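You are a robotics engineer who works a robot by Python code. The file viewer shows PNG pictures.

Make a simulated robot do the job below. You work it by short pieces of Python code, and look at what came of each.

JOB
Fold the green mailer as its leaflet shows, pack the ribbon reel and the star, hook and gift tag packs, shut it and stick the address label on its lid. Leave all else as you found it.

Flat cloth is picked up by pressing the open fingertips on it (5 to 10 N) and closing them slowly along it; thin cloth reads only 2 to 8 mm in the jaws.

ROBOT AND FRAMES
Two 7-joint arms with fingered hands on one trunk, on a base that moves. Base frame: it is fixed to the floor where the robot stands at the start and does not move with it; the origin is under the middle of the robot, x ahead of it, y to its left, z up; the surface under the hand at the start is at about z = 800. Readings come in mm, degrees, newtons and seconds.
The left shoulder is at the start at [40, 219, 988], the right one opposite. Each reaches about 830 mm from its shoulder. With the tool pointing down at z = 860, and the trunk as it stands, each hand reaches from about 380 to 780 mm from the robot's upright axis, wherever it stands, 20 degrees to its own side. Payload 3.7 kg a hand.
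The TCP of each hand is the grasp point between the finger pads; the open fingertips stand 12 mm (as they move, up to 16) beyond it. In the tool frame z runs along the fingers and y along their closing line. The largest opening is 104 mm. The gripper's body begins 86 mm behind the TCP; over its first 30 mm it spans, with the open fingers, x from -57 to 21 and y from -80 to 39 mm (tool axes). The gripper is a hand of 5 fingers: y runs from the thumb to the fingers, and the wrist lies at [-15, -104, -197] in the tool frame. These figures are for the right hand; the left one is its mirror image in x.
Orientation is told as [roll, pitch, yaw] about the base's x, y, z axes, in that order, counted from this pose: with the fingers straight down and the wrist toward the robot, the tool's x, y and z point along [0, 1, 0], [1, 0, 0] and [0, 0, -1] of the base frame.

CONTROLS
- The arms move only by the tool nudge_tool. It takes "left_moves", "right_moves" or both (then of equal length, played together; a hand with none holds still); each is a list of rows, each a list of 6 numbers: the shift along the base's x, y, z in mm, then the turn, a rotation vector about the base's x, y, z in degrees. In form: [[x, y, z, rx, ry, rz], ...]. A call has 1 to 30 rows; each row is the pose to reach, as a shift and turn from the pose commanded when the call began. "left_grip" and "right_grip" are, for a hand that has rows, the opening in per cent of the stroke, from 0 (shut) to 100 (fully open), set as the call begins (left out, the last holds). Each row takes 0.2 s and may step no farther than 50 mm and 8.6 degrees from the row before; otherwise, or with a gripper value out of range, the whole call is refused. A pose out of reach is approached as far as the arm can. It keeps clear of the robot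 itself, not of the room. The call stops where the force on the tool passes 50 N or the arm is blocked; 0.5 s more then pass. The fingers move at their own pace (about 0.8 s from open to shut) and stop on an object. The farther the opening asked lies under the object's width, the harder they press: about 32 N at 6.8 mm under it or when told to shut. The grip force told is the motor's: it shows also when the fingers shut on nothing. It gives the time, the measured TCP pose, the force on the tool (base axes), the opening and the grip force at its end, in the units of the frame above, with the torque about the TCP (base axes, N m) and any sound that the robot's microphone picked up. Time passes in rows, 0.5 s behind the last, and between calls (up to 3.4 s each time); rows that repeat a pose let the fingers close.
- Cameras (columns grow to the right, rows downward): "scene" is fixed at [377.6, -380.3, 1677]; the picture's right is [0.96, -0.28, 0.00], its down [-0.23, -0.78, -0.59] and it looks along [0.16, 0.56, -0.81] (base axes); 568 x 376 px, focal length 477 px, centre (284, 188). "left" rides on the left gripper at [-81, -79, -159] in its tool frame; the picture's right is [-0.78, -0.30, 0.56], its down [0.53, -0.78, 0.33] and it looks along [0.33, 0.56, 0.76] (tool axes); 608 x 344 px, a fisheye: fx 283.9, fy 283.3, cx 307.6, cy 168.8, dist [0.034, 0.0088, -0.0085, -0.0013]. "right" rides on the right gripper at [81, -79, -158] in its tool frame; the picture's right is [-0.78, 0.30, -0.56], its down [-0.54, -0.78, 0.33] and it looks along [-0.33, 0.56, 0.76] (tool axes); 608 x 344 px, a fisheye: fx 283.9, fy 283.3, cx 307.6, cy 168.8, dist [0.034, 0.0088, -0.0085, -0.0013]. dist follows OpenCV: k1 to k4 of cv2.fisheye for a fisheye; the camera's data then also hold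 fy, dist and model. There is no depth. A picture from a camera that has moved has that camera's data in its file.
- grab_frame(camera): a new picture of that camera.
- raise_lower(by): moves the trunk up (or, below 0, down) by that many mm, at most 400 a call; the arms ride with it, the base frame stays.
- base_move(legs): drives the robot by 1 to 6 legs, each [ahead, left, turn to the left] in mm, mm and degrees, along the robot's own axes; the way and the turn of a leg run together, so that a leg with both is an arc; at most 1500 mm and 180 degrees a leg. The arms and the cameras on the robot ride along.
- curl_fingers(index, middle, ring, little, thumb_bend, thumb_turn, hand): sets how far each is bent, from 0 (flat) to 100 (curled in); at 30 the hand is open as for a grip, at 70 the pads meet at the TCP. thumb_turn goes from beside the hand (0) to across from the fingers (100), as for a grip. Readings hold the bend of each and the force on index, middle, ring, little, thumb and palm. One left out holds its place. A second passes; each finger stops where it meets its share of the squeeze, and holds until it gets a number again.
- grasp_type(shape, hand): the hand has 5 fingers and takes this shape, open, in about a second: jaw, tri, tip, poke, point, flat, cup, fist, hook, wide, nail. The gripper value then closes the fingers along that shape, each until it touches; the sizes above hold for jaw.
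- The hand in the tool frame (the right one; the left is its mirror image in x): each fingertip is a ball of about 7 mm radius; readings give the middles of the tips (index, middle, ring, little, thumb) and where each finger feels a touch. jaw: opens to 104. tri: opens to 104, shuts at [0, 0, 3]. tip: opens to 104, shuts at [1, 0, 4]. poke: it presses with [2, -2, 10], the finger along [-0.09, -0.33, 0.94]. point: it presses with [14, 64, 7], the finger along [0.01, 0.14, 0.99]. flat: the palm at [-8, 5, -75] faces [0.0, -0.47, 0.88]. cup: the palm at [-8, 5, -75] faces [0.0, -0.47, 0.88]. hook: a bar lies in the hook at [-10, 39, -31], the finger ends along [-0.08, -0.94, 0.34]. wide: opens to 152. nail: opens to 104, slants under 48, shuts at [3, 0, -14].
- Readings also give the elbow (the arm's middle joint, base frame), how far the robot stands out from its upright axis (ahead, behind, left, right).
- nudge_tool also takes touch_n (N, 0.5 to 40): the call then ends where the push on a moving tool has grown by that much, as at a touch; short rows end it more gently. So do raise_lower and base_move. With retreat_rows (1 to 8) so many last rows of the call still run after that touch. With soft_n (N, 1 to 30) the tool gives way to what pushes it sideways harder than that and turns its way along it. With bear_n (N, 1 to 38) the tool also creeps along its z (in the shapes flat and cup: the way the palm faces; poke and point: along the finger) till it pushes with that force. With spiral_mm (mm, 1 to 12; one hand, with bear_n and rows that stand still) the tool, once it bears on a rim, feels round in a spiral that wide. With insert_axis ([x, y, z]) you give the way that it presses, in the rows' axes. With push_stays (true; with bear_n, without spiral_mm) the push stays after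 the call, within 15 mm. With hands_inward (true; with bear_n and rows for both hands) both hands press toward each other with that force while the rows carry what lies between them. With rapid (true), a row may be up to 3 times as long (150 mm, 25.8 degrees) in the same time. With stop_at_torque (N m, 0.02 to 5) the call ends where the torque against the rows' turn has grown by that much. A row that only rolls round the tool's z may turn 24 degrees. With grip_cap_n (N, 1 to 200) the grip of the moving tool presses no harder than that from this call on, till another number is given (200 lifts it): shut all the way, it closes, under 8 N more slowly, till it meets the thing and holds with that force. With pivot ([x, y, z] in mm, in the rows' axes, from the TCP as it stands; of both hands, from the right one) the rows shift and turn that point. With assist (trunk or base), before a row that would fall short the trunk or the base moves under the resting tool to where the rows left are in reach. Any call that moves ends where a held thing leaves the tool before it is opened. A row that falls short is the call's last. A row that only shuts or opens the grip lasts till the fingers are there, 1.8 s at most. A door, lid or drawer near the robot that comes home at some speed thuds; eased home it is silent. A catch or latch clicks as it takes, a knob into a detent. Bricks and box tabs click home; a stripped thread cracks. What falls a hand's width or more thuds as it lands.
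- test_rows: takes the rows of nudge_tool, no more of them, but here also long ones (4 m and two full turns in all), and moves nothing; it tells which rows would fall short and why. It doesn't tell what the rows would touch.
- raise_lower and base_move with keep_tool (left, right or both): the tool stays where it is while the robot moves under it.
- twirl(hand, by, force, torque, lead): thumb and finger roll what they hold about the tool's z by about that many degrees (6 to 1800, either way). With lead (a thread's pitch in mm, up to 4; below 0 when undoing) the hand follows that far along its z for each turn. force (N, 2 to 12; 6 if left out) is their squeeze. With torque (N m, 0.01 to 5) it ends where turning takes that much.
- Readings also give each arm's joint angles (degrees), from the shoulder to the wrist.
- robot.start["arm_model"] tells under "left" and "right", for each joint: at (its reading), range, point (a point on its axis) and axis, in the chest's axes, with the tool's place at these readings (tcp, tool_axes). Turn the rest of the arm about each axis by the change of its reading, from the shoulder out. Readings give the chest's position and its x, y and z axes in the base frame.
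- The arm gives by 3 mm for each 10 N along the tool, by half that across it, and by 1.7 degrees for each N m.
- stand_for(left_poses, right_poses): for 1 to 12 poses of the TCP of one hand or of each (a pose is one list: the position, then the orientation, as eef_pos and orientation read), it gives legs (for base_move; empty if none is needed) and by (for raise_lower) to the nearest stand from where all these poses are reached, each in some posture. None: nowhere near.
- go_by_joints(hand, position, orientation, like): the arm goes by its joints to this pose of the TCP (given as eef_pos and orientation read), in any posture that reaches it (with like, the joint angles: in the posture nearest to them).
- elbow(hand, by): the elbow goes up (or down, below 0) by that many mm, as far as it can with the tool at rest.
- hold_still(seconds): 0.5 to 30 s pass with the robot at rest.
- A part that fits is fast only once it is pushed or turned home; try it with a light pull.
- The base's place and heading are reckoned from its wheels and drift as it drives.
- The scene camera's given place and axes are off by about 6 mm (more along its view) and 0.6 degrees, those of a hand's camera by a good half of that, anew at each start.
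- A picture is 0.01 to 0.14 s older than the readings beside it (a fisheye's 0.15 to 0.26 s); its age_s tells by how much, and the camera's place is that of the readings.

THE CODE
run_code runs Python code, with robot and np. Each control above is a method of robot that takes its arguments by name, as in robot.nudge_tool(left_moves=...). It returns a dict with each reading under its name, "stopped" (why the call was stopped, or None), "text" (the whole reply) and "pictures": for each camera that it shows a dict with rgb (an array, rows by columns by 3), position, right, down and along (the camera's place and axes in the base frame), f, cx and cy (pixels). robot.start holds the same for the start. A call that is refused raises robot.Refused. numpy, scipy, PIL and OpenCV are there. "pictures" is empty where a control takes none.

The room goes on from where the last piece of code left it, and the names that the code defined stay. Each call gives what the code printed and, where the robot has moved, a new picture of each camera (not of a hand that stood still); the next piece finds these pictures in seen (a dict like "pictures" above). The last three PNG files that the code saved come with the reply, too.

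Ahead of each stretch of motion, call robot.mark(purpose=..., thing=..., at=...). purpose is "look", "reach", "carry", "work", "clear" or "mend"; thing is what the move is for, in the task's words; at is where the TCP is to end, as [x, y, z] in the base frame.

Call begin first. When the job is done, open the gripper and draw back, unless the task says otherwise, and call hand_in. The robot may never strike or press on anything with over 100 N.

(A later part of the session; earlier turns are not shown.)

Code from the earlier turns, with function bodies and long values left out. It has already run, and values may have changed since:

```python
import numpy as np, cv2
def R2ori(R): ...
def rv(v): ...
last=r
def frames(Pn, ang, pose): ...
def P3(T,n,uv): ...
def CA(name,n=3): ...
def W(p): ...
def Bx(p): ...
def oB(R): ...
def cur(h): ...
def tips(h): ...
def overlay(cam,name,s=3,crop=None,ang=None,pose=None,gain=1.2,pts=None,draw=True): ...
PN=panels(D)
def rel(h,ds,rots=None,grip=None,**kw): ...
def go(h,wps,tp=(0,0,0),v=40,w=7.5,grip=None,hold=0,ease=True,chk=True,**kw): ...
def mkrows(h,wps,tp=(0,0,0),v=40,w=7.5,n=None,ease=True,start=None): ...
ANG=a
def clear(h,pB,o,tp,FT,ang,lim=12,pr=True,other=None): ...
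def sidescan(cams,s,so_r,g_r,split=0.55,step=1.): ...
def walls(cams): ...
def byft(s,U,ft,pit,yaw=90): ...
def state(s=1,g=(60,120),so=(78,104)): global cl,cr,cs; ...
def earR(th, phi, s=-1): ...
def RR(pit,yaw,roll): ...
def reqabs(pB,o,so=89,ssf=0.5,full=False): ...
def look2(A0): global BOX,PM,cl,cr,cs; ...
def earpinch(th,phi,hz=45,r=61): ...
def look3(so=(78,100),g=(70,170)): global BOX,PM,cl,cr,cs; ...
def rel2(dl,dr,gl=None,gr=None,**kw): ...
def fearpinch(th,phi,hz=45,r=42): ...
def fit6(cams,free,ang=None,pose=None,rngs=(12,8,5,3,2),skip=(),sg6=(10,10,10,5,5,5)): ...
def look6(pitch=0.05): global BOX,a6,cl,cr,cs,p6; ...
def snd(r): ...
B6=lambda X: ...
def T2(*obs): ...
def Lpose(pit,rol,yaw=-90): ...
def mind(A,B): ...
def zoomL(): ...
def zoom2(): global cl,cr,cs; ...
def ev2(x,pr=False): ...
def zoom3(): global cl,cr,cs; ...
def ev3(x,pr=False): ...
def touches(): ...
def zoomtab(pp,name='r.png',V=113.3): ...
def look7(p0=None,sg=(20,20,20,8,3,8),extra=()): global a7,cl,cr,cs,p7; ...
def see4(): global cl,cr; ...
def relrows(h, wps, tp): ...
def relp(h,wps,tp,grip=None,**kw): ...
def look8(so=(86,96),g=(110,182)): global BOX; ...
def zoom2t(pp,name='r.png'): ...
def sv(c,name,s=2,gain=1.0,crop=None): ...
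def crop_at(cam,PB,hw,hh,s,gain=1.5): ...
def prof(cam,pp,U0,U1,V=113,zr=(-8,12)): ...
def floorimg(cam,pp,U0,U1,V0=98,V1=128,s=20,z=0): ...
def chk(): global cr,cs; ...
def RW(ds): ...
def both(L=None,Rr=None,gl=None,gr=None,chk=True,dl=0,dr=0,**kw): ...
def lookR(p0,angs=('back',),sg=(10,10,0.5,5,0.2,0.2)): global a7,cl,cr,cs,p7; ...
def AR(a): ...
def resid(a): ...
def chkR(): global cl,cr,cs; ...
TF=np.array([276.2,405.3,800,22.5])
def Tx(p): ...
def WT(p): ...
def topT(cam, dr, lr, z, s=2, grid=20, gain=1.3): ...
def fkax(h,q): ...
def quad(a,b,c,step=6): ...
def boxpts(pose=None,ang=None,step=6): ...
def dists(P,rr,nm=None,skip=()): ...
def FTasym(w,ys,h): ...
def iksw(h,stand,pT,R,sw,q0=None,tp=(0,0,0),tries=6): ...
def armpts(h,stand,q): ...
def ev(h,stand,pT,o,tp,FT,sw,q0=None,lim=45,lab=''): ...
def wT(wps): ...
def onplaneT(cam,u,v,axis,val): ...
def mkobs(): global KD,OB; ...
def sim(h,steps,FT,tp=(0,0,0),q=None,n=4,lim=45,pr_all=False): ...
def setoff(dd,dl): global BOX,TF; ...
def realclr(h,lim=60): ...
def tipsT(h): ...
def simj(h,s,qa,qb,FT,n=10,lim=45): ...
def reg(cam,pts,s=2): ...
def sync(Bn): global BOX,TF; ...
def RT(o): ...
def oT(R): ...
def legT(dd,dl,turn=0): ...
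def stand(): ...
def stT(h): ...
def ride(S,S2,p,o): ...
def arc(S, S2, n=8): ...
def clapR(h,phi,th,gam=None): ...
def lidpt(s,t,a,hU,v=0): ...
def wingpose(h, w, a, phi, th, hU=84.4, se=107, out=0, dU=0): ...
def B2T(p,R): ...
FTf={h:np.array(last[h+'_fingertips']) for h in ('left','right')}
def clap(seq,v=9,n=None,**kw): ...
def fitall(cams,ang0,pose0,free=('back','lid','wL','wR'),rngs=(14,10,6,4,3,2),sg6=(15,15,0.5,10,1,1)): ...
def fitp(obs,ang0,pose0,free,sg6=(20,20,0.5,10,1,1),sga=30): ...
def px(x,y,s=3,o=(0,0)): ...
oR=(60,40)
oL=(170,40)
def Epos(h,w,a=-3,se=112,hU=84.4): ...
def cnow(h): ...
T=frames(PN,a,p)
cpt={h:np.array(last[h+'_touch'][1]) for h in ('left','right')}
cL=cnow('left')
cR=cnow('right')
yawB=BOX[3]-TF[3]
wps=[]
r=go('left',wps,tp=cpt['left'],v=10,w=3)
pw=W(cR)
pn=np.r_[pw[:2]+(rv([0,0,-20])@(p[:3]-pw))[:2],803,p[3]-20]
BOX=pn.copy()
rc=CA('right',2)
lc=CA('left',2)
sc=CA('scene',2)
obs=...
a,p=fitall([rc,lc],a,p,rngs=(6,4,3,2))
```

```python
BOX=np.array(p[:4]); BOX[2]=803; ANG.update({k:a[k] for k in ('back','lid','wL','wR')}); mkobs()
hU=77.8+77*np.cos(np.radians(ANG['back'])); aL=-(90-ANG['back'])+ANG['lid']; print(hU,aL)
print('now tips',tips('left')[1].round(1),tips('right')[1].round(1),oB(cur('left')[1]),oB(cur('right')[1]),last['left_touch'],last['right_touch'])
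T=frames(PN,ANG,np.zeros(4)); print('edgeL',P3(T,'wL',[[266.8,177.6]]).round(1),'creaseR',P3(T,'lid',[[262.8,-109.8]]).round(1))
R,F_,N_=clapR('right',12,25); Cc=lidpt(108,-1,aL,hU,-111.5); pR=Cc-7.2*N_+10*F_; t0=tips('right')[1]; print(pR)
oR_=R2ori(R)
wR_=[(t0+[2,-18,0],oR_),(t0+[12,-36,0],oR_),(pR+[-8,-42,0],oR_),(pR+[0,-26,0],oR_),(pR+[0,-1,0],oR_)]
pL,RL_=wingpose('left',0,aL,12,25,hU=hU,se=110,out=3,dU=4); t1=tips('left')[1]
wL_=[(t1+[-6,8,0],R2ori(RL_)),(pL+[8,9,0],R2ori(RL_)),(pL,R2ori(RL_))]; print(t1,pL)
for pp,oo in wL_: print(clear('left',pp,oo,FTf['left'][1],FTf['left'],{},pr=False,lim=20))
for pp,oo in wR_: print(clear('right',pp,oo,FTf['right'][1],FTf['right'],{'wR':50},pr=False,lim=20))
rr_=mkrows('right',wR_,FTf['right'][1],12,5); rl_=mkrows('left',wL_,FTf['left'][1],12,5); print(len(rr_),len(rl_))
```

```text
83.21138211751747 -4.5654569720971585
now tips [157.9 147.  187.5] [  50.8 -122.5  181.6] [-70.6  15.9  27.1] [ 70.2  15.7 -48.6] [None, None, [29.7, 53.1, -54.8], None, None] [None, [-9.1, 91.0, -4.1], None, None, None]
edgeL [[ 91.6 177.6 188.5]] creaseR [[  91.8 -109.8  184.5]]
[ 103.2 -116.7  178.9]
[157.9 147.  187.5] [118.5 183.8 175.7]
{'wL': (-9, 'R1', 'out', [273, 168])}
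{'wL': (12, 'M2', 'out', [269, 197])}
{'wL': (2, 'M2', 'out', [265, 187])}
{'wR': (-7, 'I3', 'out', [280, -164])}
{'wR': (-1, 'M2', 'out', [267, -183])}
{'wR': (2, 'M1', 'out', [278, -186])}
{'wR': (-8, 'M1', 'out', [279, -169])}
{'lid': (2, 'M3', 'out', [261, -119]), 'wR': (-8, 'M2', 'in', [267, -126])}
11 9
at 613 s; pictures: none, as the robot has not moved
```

```python
oLn=oB(cur('left')[1]); oLf=R2ori(RL_)
wL_=[(t1+[0,9,0],oLn),(t1+[-14,30,-4],(oLn+oLf)/2),(pL+[8,12,0],oLf),(pL,oLf)]
for pp,oo in wL_: print(clear('left',pp,oo,FTf['left'][1],FTf['left'],{},pr=False,lim=20))
rl_=mkrows('left',wL_,FTf['left'][1],10,5)
r=both(rl_,rr_); touches(); snd(r)
rc=CA('right',2); lc=CA('left',2); sc=CA('scene',2)
a,p=fitall([rc,lc],{**ANG,'wR':72},np.r_[BOX,0,0],rngs=(8,6,4,3,2))
overlay(rc,'a.png',s=3,crop=(60,40,440,344),ang=a,pose=p); overlay(lc,'b.png',s=3,crop=(170,40,550,344),ang=a,pose=p); sv(sc,'s.png',5,1.2,crop=(100,0,300,200))
```

```text
{'wL': (-2, 'R1', 'out', [276, 184])}
{'wL': (6, 'M1', 'out', [285, 189])}
{'wL': (15, 'M2', 'out', [269, 200])}
{'wL': (2, 'M2', 'out', [265, 187])}
t 615.8 stopped: None | chest z 1199.5 base [-28.9, 145.8, 25.1]
  left tcpB [ 59.7 113.6 207.5] oB [-69.8  15.5  40.6] FB [0.1 0.1 0.2] w 168.1 ff [0.0, 0.4, 0.0, 0.1, 0.1, 0.1] q [ 18  38 -30 131   0 -75 138] elb [-238.  444.  163.]
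  right tcpB [ 43.8 -48.5 211.7] oB [ 70.3  16.  -40.4] FB [ 0.1 -1.1 -0.2] w 166.6 ff [0.0, 0.7, 0.1, 0.1, 0.0, 0.0] q [ 50  33 -61 111  20 -51 134] elb [-346. -342.  226.]
  >> left_touch [None, [8.6, 72.8, -28.8], None, None, None]
  >> right_touch [None, [-11.9, 48.6, -53.4], None, None, None]
  >> left joints allow a turn about the tool's z of [80.0, -80.0]
  >> right joints allow a turn about the tool's z of [100.0, -360.0]
left touch [None, [93.8, 182.3, 189.9], None, None, None]
right touch [None, [45.6, -121.3, 204.8], None, None, None]
SOUND: [] []
n [37, 42] med 0.27 [392.1 402.4 803.   43.7   0.3   0.1] {'back': 84.9, 'lid': 0.8, 'wL': 0.4, 'wR': 72.0}
dpose [-0.1  3.   0. ] 1.99 tilt [0.3 0.1]
at 616 s; pictures: scene, right, left, a.png, b.png, s.png
```

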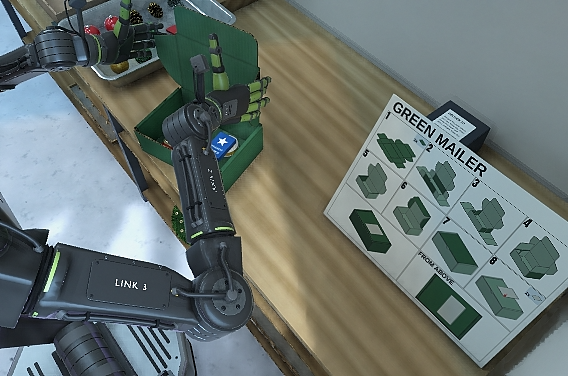

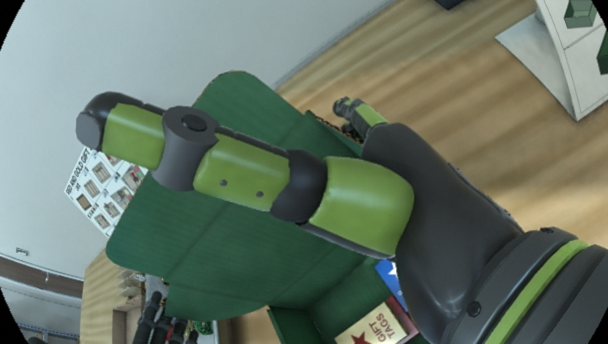

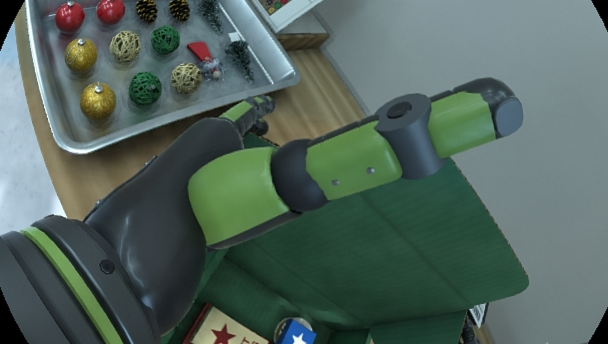

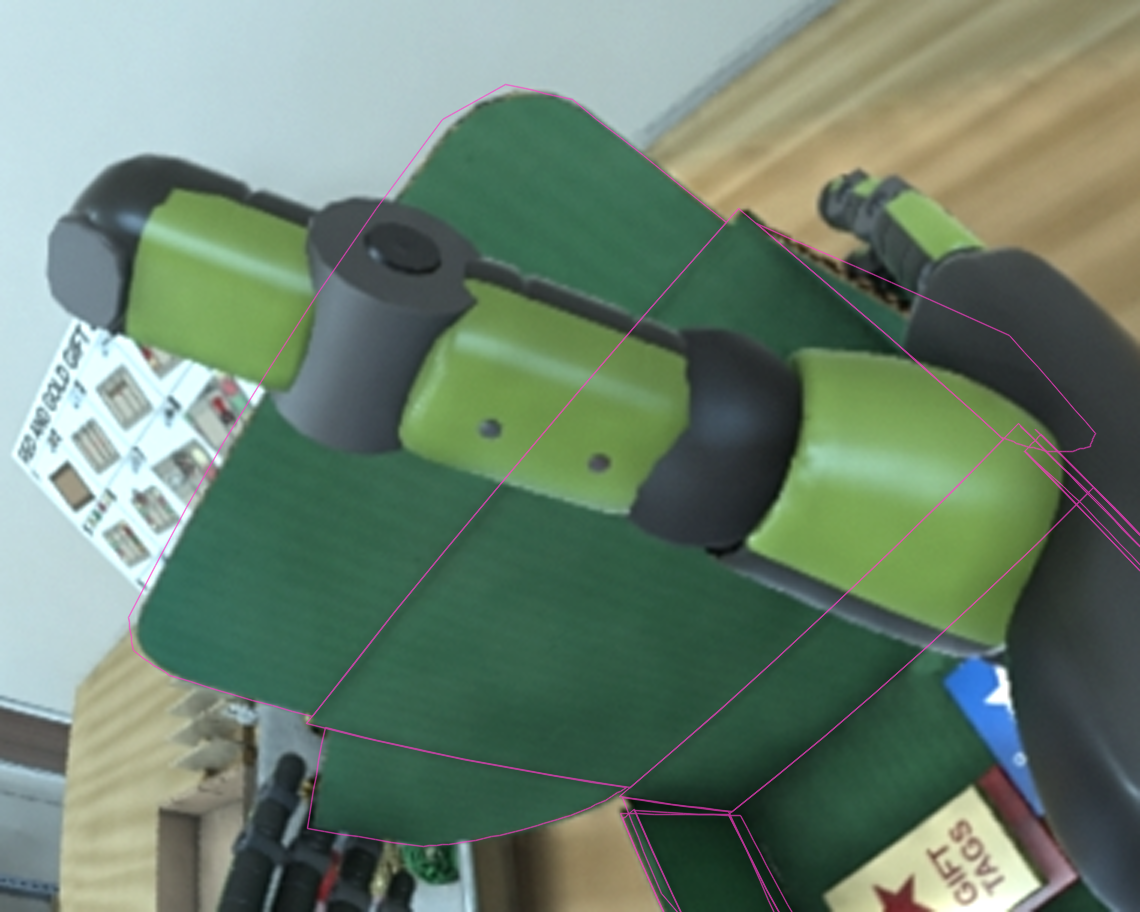

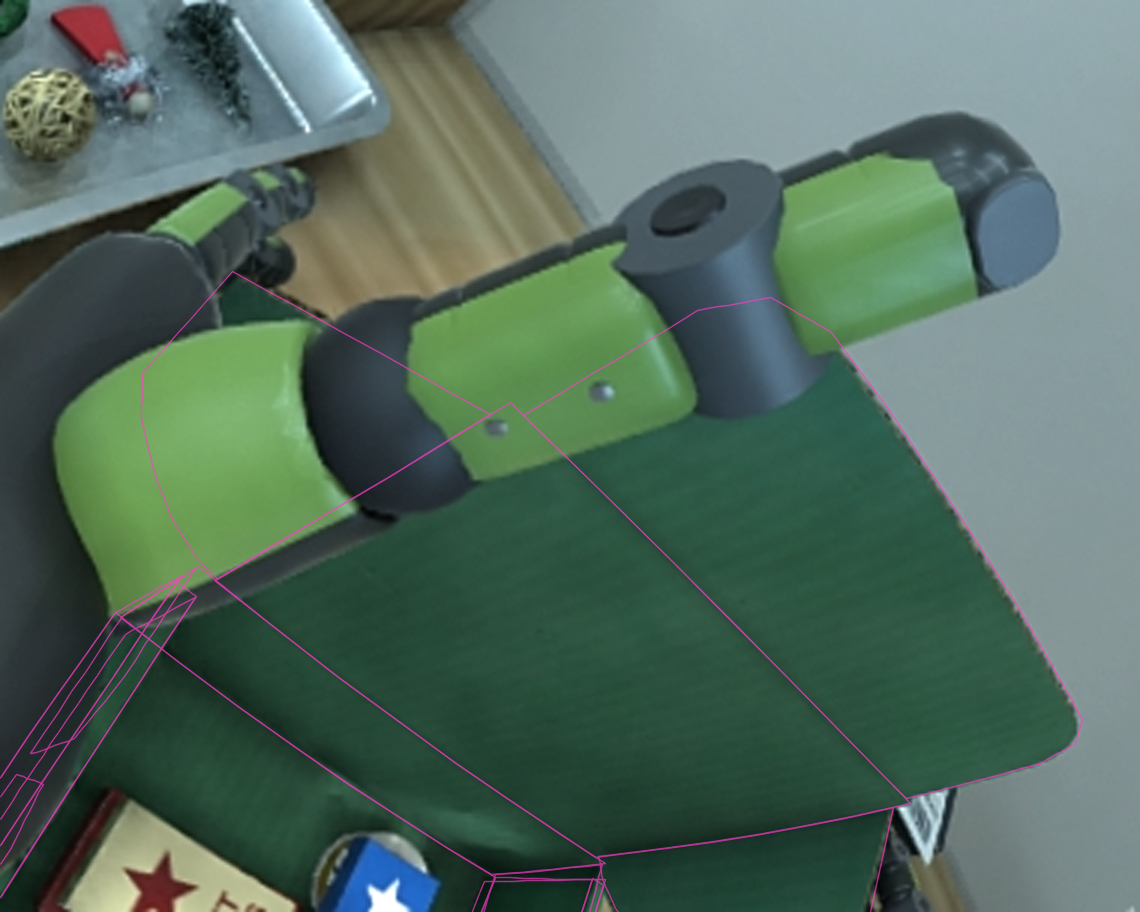

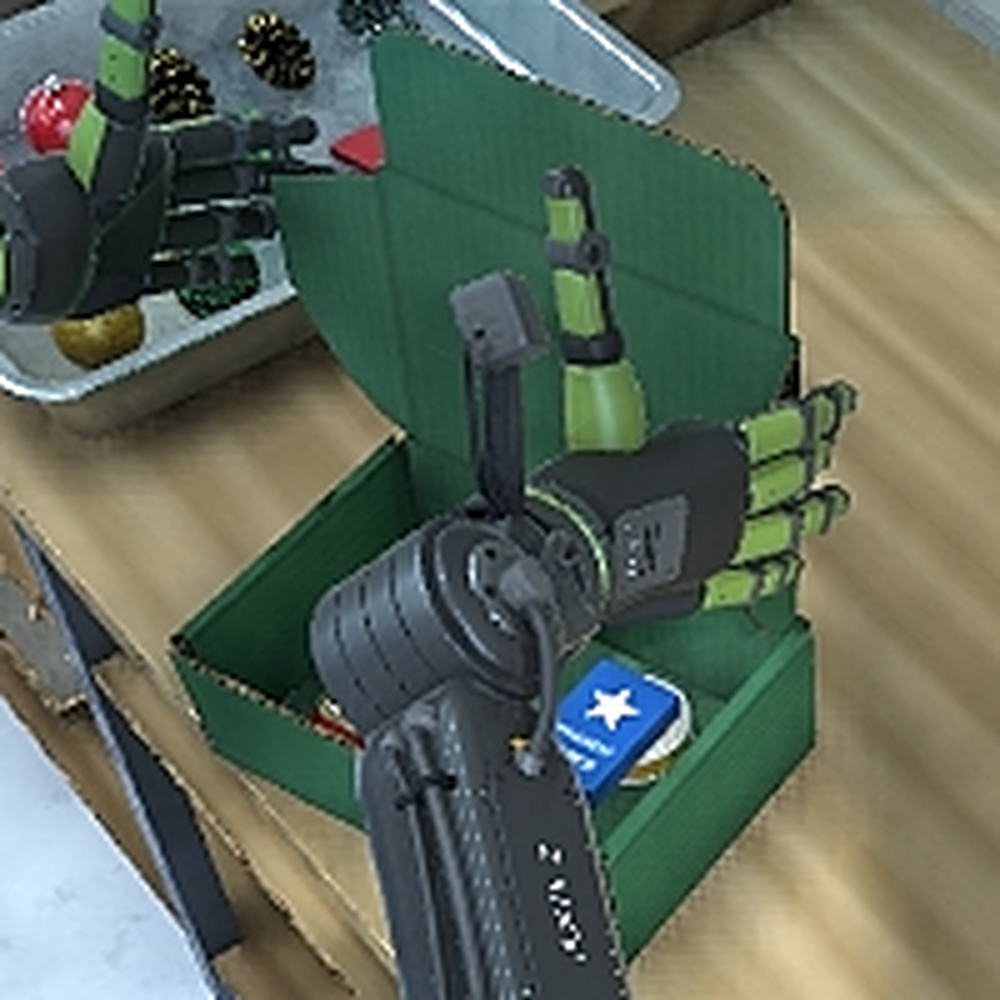

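```python
robot.mark(purpose='work',thing='left lid wing',at=W([20,70,210]).round().tolist())
r=rel('left',[[-1.5,-2.5,0],[-3.5,-5,0],[-5.5,-7.5,0],[-7.5,-10,0]]); touches(); print(last['right_finger forces'],last['right_ft_force'])
rc=CA('right',1); lc=CA('left',1)
a,p=fitall([rc,lc],{**a,'wR':80,'wL':6},np.r_[W([0,-2,0]),BOX[3]+2,0,0],rngs=(8,6,4,3,2))
overlay(rc,'a.png',s=3,crop=(60,40,440,344),ang=a,pose=p); overlay(lc,'b.png',s=3,crop=(170,40,550,344),ang=a,pose=p)
```

```text
t 617.1 stopped: None | chest z 1199.5 base [-28.9, 145.9, 25.1]
  left tcpB [ 49.3 105.7 208.1] oB [-70.3  15.5  40.8] FB [-0.   2.8 -0.5] w 168.1 ff [0.0, 2.8, 0.1, 0.1, 0.0, 0.0] q [ 18  36 -31 132  -3 -76 139] elb [-239.  434.  154.]
  >> left_touch [None, [8.4, 75.0, -31.4], None, None, None]
  >> right_touch [None, [-9.7, 87.3, -9.7], None, None, None]
  >> left joints allow a turn about the tool's z of [210.0, -80.0]
left touch [None, [83.4, 177.9, 190.6], None, None, None]
right touch [None, [97.4, -110.9, 180.6], None, None, None]
[0.0, 1.5, 0.1, 0.2, 0.0, 0.0] [1.0, -1.5, -0.7]
n [41, 36] med 0.28 [395.4 397.9 803.1  43.6   0.1   0.1] {'back': 85.8, 'lid': -0.0, 'wL': 6.0, 'wR': 80.0}
dpose [-0.6 -2.6  0.1] 1.9 tilt [0.1 0.1]
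at 617 s; pictures: scene, left, a.png, b.png
```

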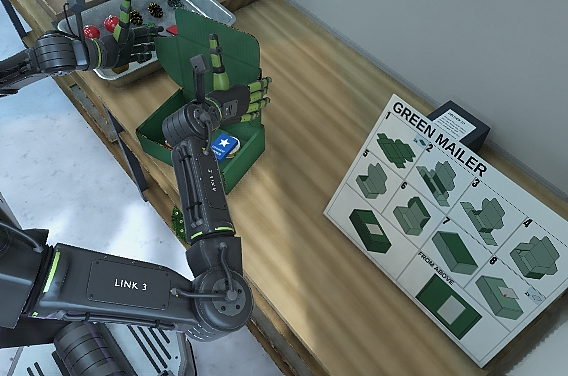

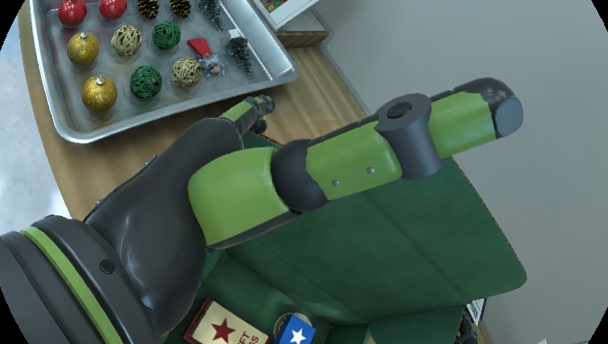

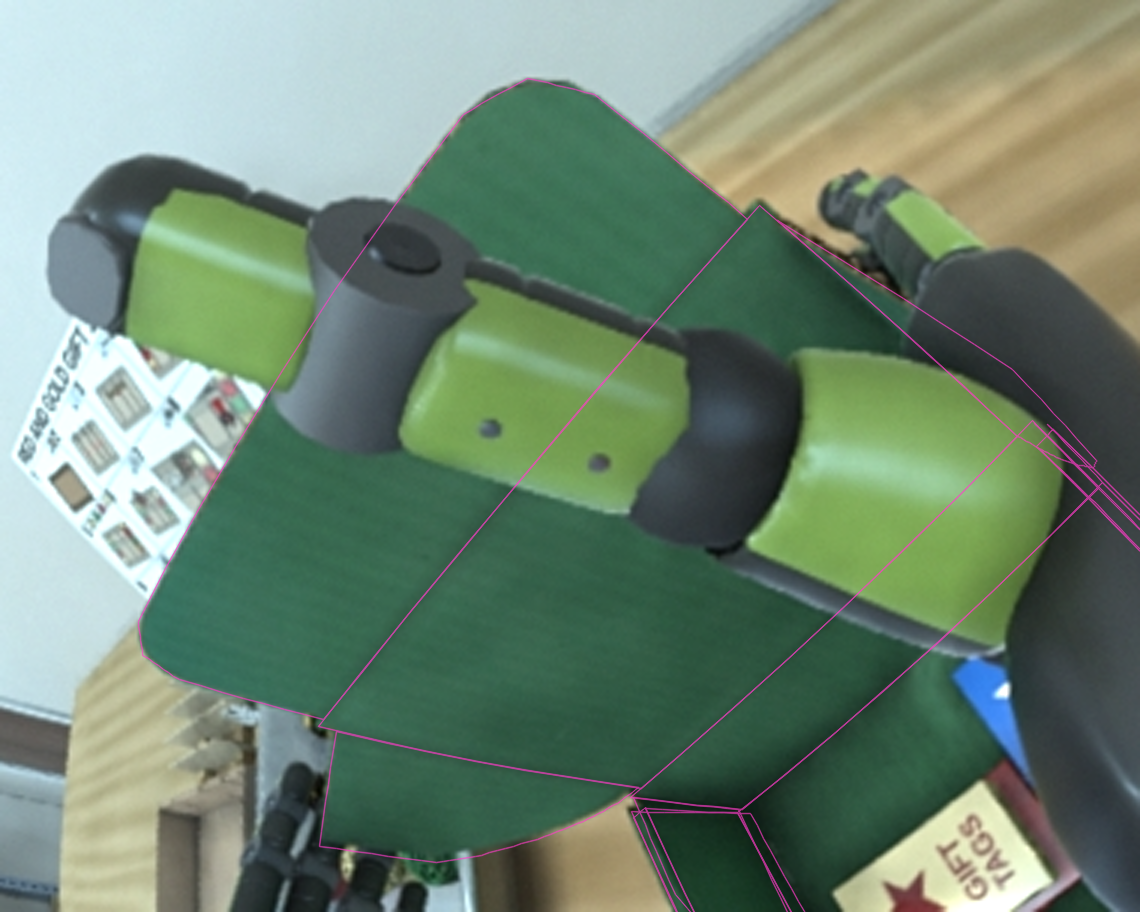

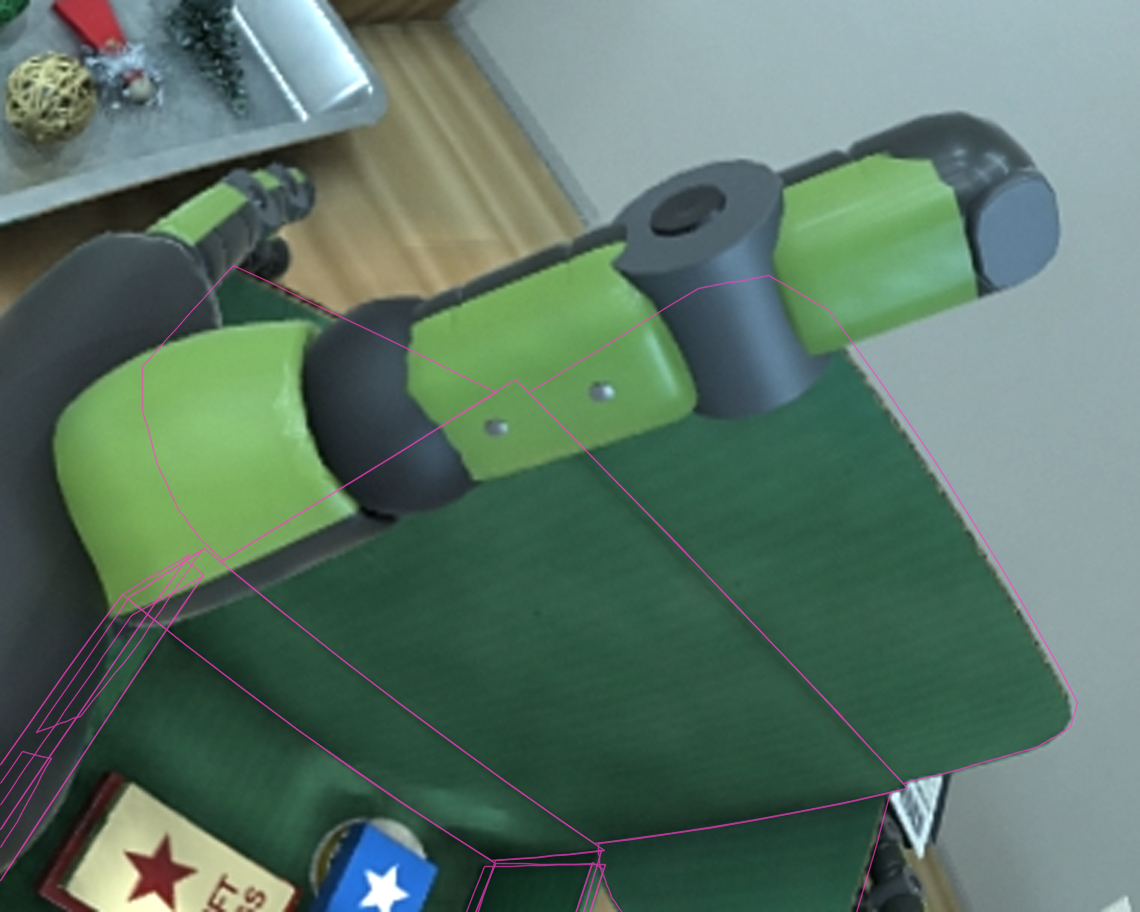

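```python
r=rel('left',[[-2.5,-2,0],[-5,-4,0],[-8,-6,0],[-11,-8,0]]); touches(); print(last['right_finger forces'],last['right_ft_force'])
rc=CA('right',1); lc=CA('left',1)
a,p=fitall([rc,lc],{**a,'wR':80,'wL':18},p,rngs=(8,6,4,3,2))
overlay(rc,'a.png',s=3,crop=(60,40,440,344),ang=a,pose=p); overlay(lc,'b.png',s=3,crop=(170,40,550,344),ang=a,pose=p)
```

```text
t 618.4 stopped: None | chest z 1199.5 base [-28.9, 145.8, 25.1]
  left tcpB [ 39.8  98.2 208.1] oB [-70.1  15.4  41. ] FB [-0.   3.3  0.1] w 168.1 ff [0.1, 4.1, 0.0, 0.0, 0.1, 0.0] q [ 18  35 -32 134  -5 -79 139] elb [-241.  425.  148.]
  >> left_touch [None, [10.6, 74.7, -32.9], None, None, None]
  >> right_touch [None, [-10.2, 87.3, -13.2], None, None, None]
  >> left joints allow a turn about the tool's z of [210.0, -70.0]
left touch [None, [71.8, 171.7, 189.5], None, None, None]
right touch [None, [95.2, -114.6, 181.6], None, None, None]
[0.1, 2.4, 0.2, 0.2, 0.0, 0.0] [1.4, -2.4, 1.2]
n [36, 41] med 0.28 [397.6 390.3 803.1  45.8   1.6   0.4] {'back': 87.0, 'lid': 0.9, 'wL': 18.0, 'wR': 80.0}
dpose [-4.  -9.7  0.1] 4.1 tilt [1.6 0.4]
at 618 s; pictures: scene, left, a.png, b.png
```

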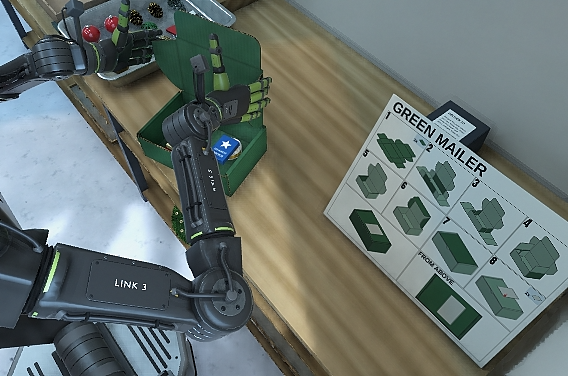

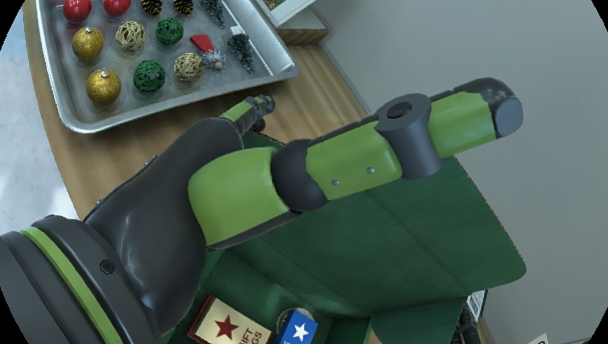

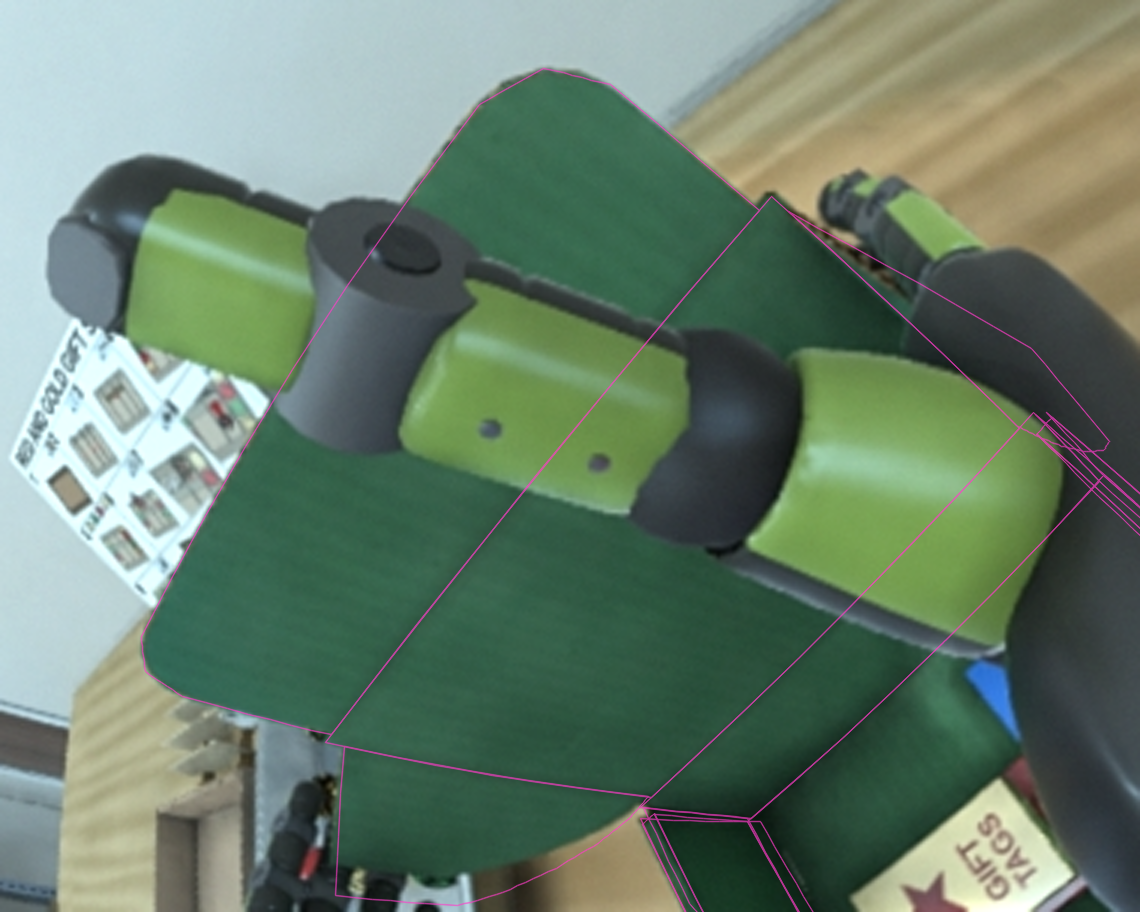

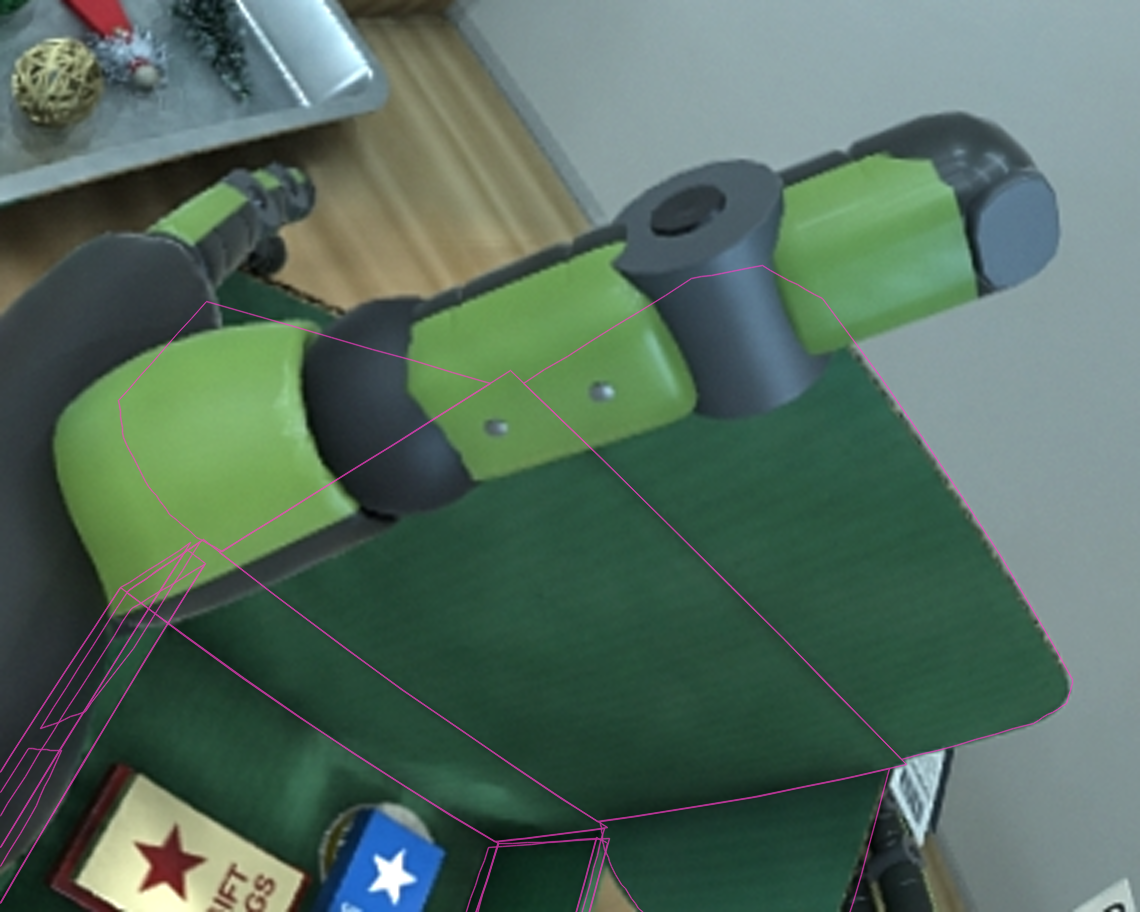

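```python
r=rel('left',[[-0.5,-2,0],[-1.5,-4.5,0],[-2.5,-7,0],[-3.5,-9.5,0]]); touches(); print(last['right_finger forces'],last['right_ft_force'],last['left_bend'],last['right_bend'])
rc=CA('right',1); lc=CA('left',1)
a,p=fitall([rc,lc],{**a,'wR':85,'wL':10},p,rngs=(8,6,4,3,2))
overlay(rc,'a.png',s=3,crop=(60,40,440,344),ang=a,pose=p); overlay(lc,'b.png',s=3,crop=(170,40,550,344),ang=a,pose=p)
```

```text
t 619.7 stopped: None | chest z 1199.5 base [-28.9, 145.9, 25.1]
  left tcpB [ 36.3  88.7 207.7] oB [-70.   15.4  41.3] FB [-1.   6.9  0.4] w 168.1 ff [0.0, 6.7, 0.0, 0.0, 0.0, 0.0] q [ 18  33 -34 134  -7 -80 138] elb [-239.  417.  146.]
  >> left_touch [None, [9.7, 75.9, -34.4], None, None, None]
  >> right_touch [[12.3, 73.5, -32.8], [-10.1, 90.4, -15.9], None, None, None]
  >> left joints allow a turn about the tool's z of [210.0, -70.0]
left touch [None, [68.3, 164.2, 190.1], None, None, None]
right touch [[84.5, -121.1, 213.0], [96.8, -120.7, 182.6], None, None, None]
[0.6, 4.9, 0.0, 0.1, 0.1, 0.1] [4.7, -4.3, 0.0] [2.0, 6.0, 0.0, 0.0, 0.0, 1.0] [2.0, 6.0, 2.0, 0.0, 3.0, 0.0]
n [34, 37] med 0.23 [401.6 384.  803.2  46.    1.    0.1] {'back': 86.6, 'lid': 0.4, 'wL': 10.0, 'wR': 85.0}
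dpose [ -5.3 -17.1   0.2] 4.31 tilt [1.  0.1]
at 620 s; pictures: scene, left, a.png, b.png
```

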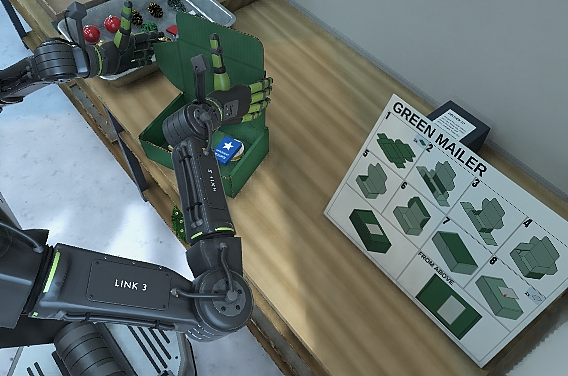

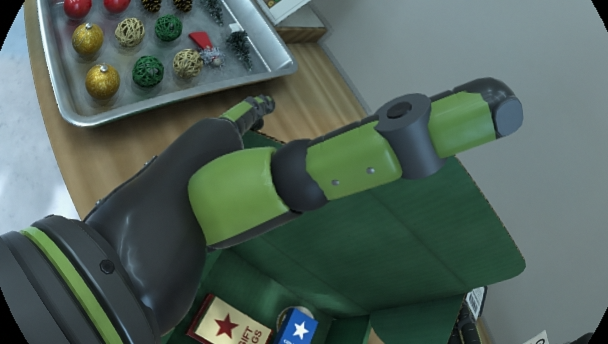

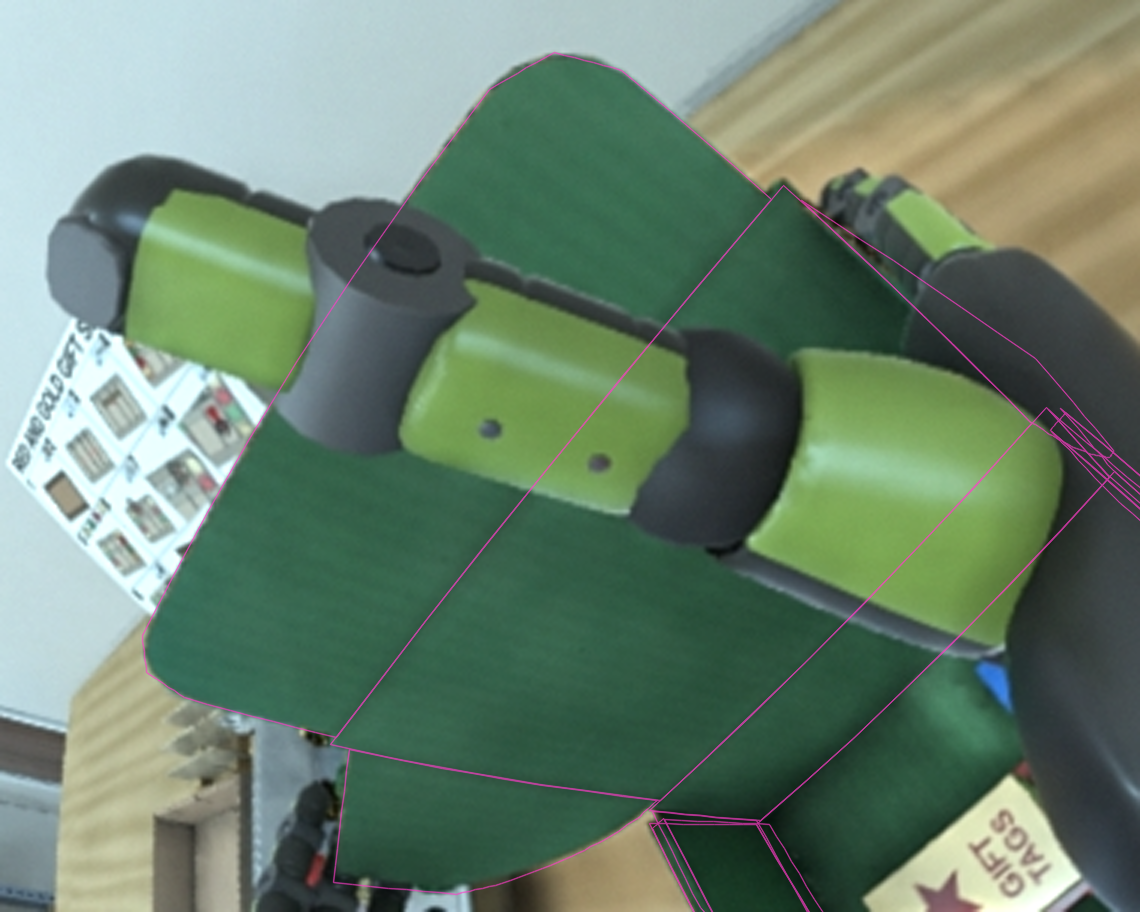

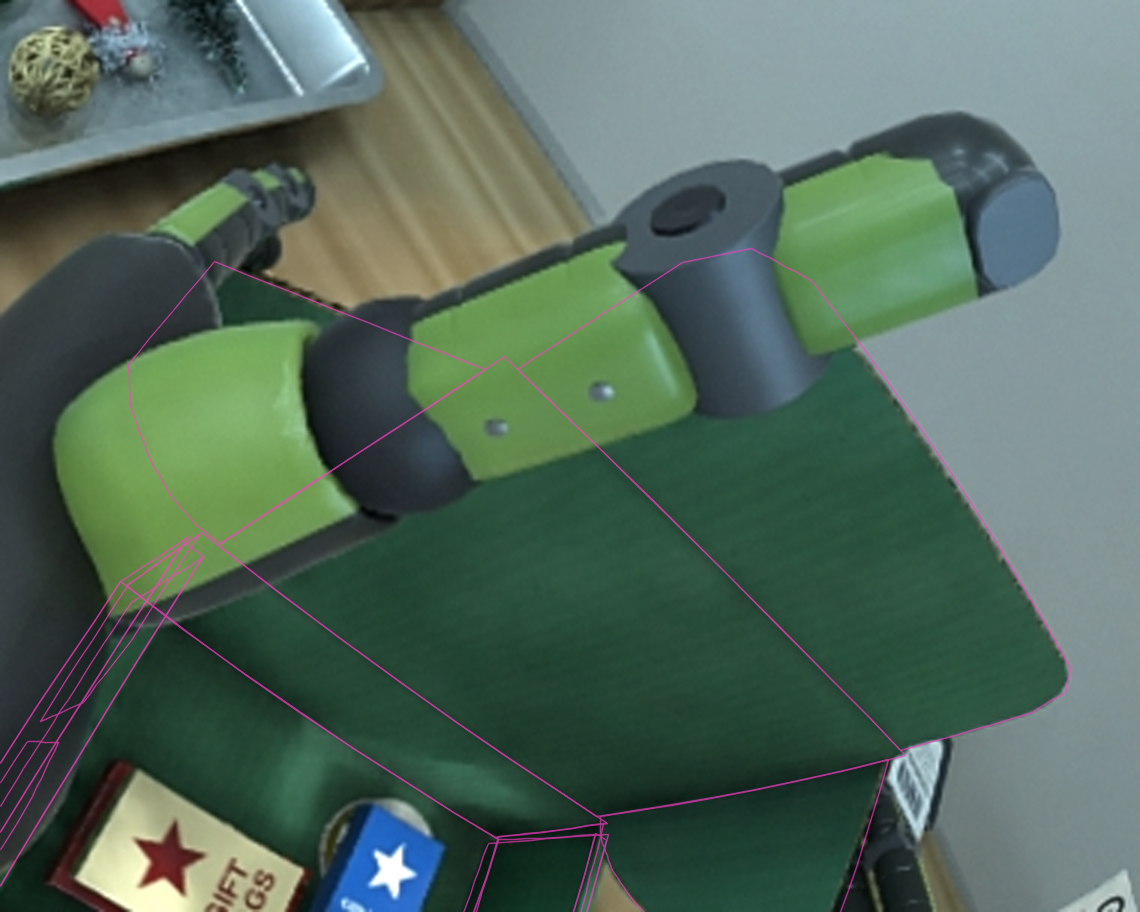

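```python
r=rel('left',[[-1,-2,0],[-2.5,-4,0],[-4.5,-6,0],[-7,-8,0]]); touches(); print(last['right_finger forces'],last['right_ft_force']); snd(r)
rc=CA('right',1); lc=CA('left',1)
a,p=fitall([rc,lc],{**a,'wR':85,'wL':25},p,rngs=(8,6,4,3,2))
overlay(rc,'a.png',s=3,crop=(60,40,440,344),ang=a,pose=p); overlay(lc,'b.png',s=3,crop=(170,40,550,344),ang=a,pose=p)
```

```text
t 621.0 stopped: None | chest z 1198.2 base [-28.9, 145.8, 25.1]
  left tcpB [ 30.   81.1 207.7] oB [-69.9  15.3  41.5] FB [-0.8  8.2 -0.4] w 168.2 ff [0.1, 8.3, 0.0, 0.0, 0.0, 0.1] q [ 19  31 -36 134  -9 -83 139] elb [-238.  408.  141.]
  >> left_touch [None, [10.1, 75.8, -37.2], None, None, None]
  >> right_touch [[11.9, 76.9, -33.6], [-10.1, 92.3, -18.0], None, [-50.6, 49.8, -51.1], None]
  >> left joints allow a turn about the tool's z of [210.0, -70.0]
left touch [None, [60.0, 158.9, 190.9], None, None, None]
right touch [[85.3, -126.4, 211.5], [95.9, -126.2, 182.3], None, [30.1, -128.2, 168.0], None]
[1.9, 5.0, 0.0, 0.8, 0.1, 0.0] [5.9, -5.0, 0.0]
SOUND: [] []
n [40, 34] med 0.25 [405.  379.1 803.4  46.2   0.6   0.1] {'back': 86.0, 'lid': 0.5, 'wL': 25.0, 'wR': 85.0}
dpose [ -6.  -23.    0.4] 4.46 tilt [0.6 0.1]
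at 621 s; pictures: scene, left, a.png, b.png
```

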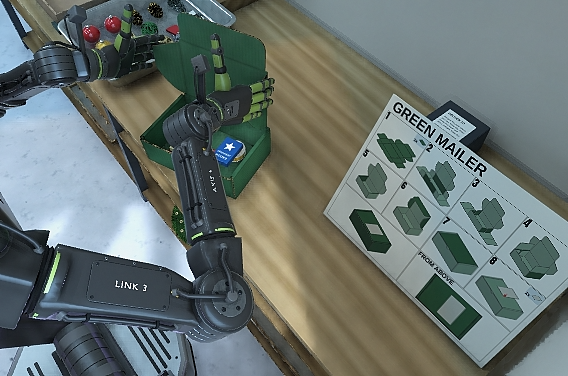

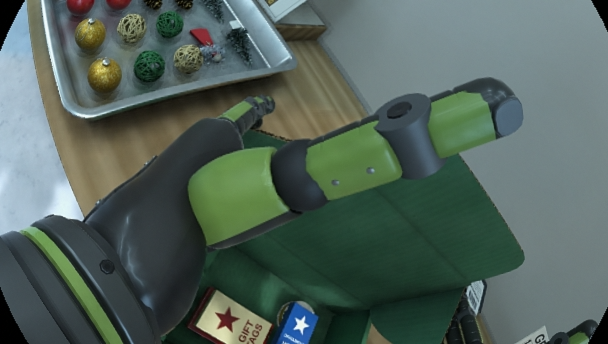

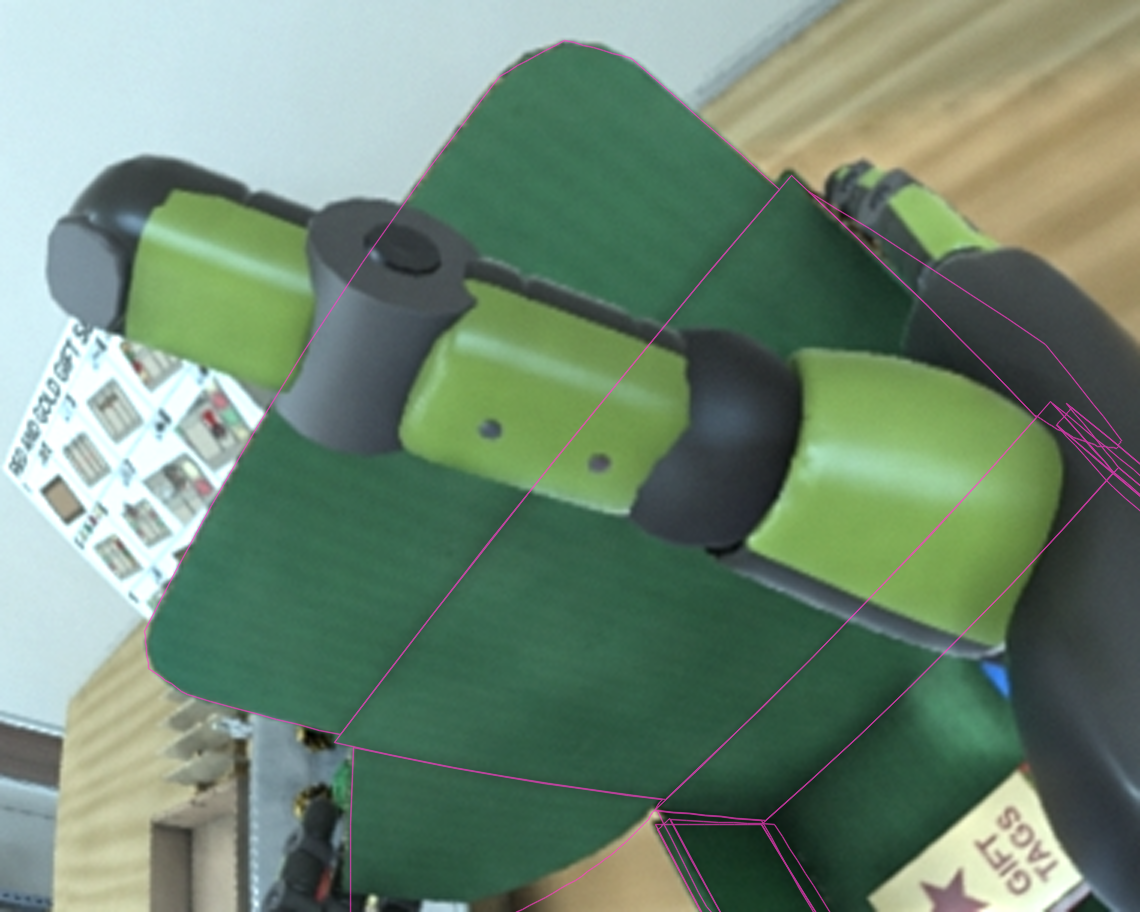

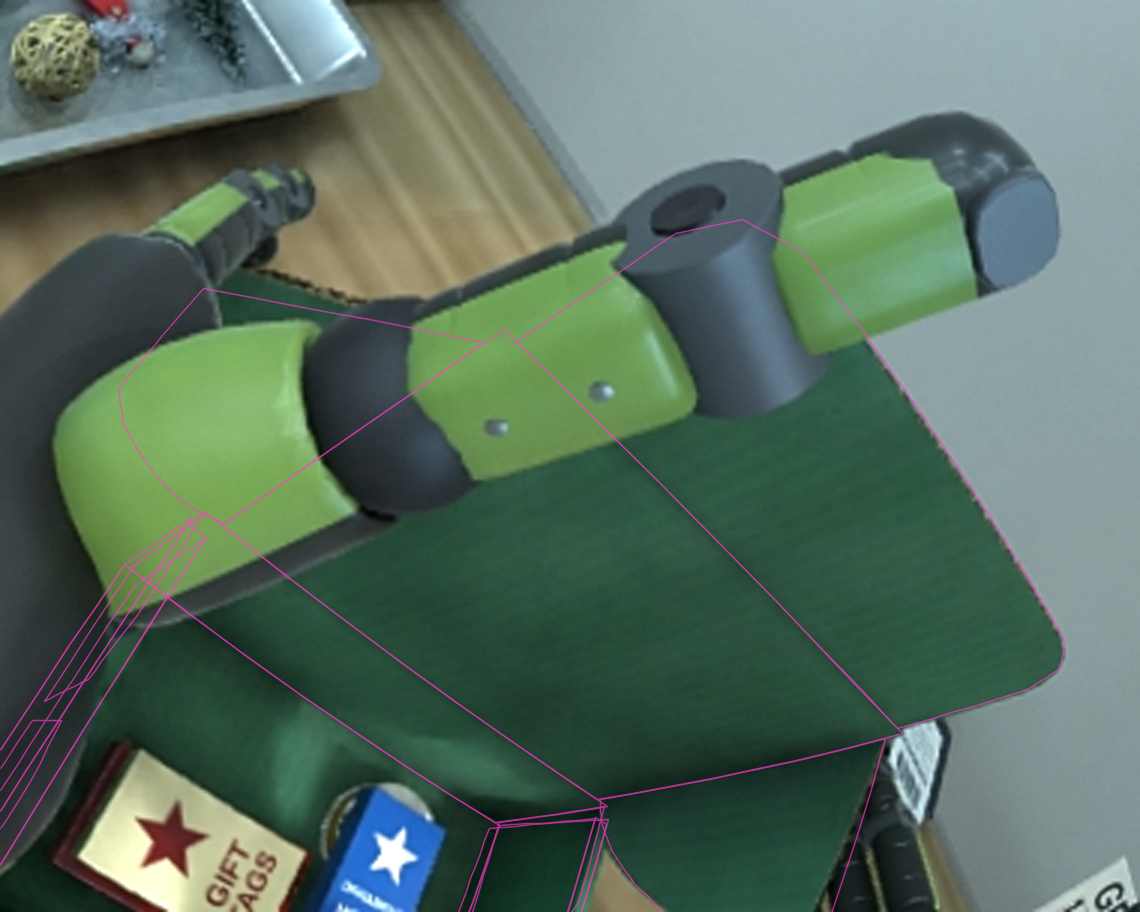

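```python
r=rel('left',[[-2,-1.5,0],[-4.5,-3,0],[-7,-4.5,0],[-10,-6,0],[-13,-7.5,0]]); touches(); print(last['right_finger forces'],last['right_ft_force']); snd(r)
rc=CA('right',1); lc=CA('left',1)
a,p=fitall([rc,lc],{**a,'wR':88,'wL':35},p,rngs=(12,8,6,4,3,2))
overlay(rc,'a.png',s=3,crop=(60,40,440,344),ang=a,pose=p); overlay(lc,'b.png',s=3,crop=(170,40,550,344),ang=a,pose=p)
```

```text
t 623.0 stopped: None | chest z 1198.2 base [-28.9, 145.8, 25.1]
  left tcpB [ 16.1  71.  209.6] oB [-70.1  15.4  41. ] FB [-1.9  1.9 -0.4] w 168.2 ff [0.0, 2.9, 0.1, 0.0, 0.0, 0.0] q [ 19  30 -37 136 -11 -84 138] elb [-239.  396.  135.]
  >> left_touch [None, [10.3, 67.9, -40.3], None, None, None]
  >> right_touch [None, [-9.5, 87.5, -14.2], None, [-50.0, 45.6, -52.8], None]
  >> left joints allow a turn about the tool's z of [210.0, -70.0]
left touch [None, [39.2, 145.9, 195.5], None, None, None]
right touch [None, [95.7, -116.8, 182.5], None, [27.3, -124.1, 169.9], None]
[0.0, 2.3, 0.0, 1.1, 0.0, 0.0] [3.3, -1.9, -0.3]
SOUND: [] []
n [47, 37] med 0.3 [396.2 391.9 803.3  43.6   1.6   0.1] {'back': 86.3, 'lid': 0.2, 'wL': 35.0, 'wR': 87.6}
dpose [-4.1 -7.7  0.3] 1.94 tilt [1.6 0.1]
at 623 s; pictures: scene, right, left, a.png, b.png
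```

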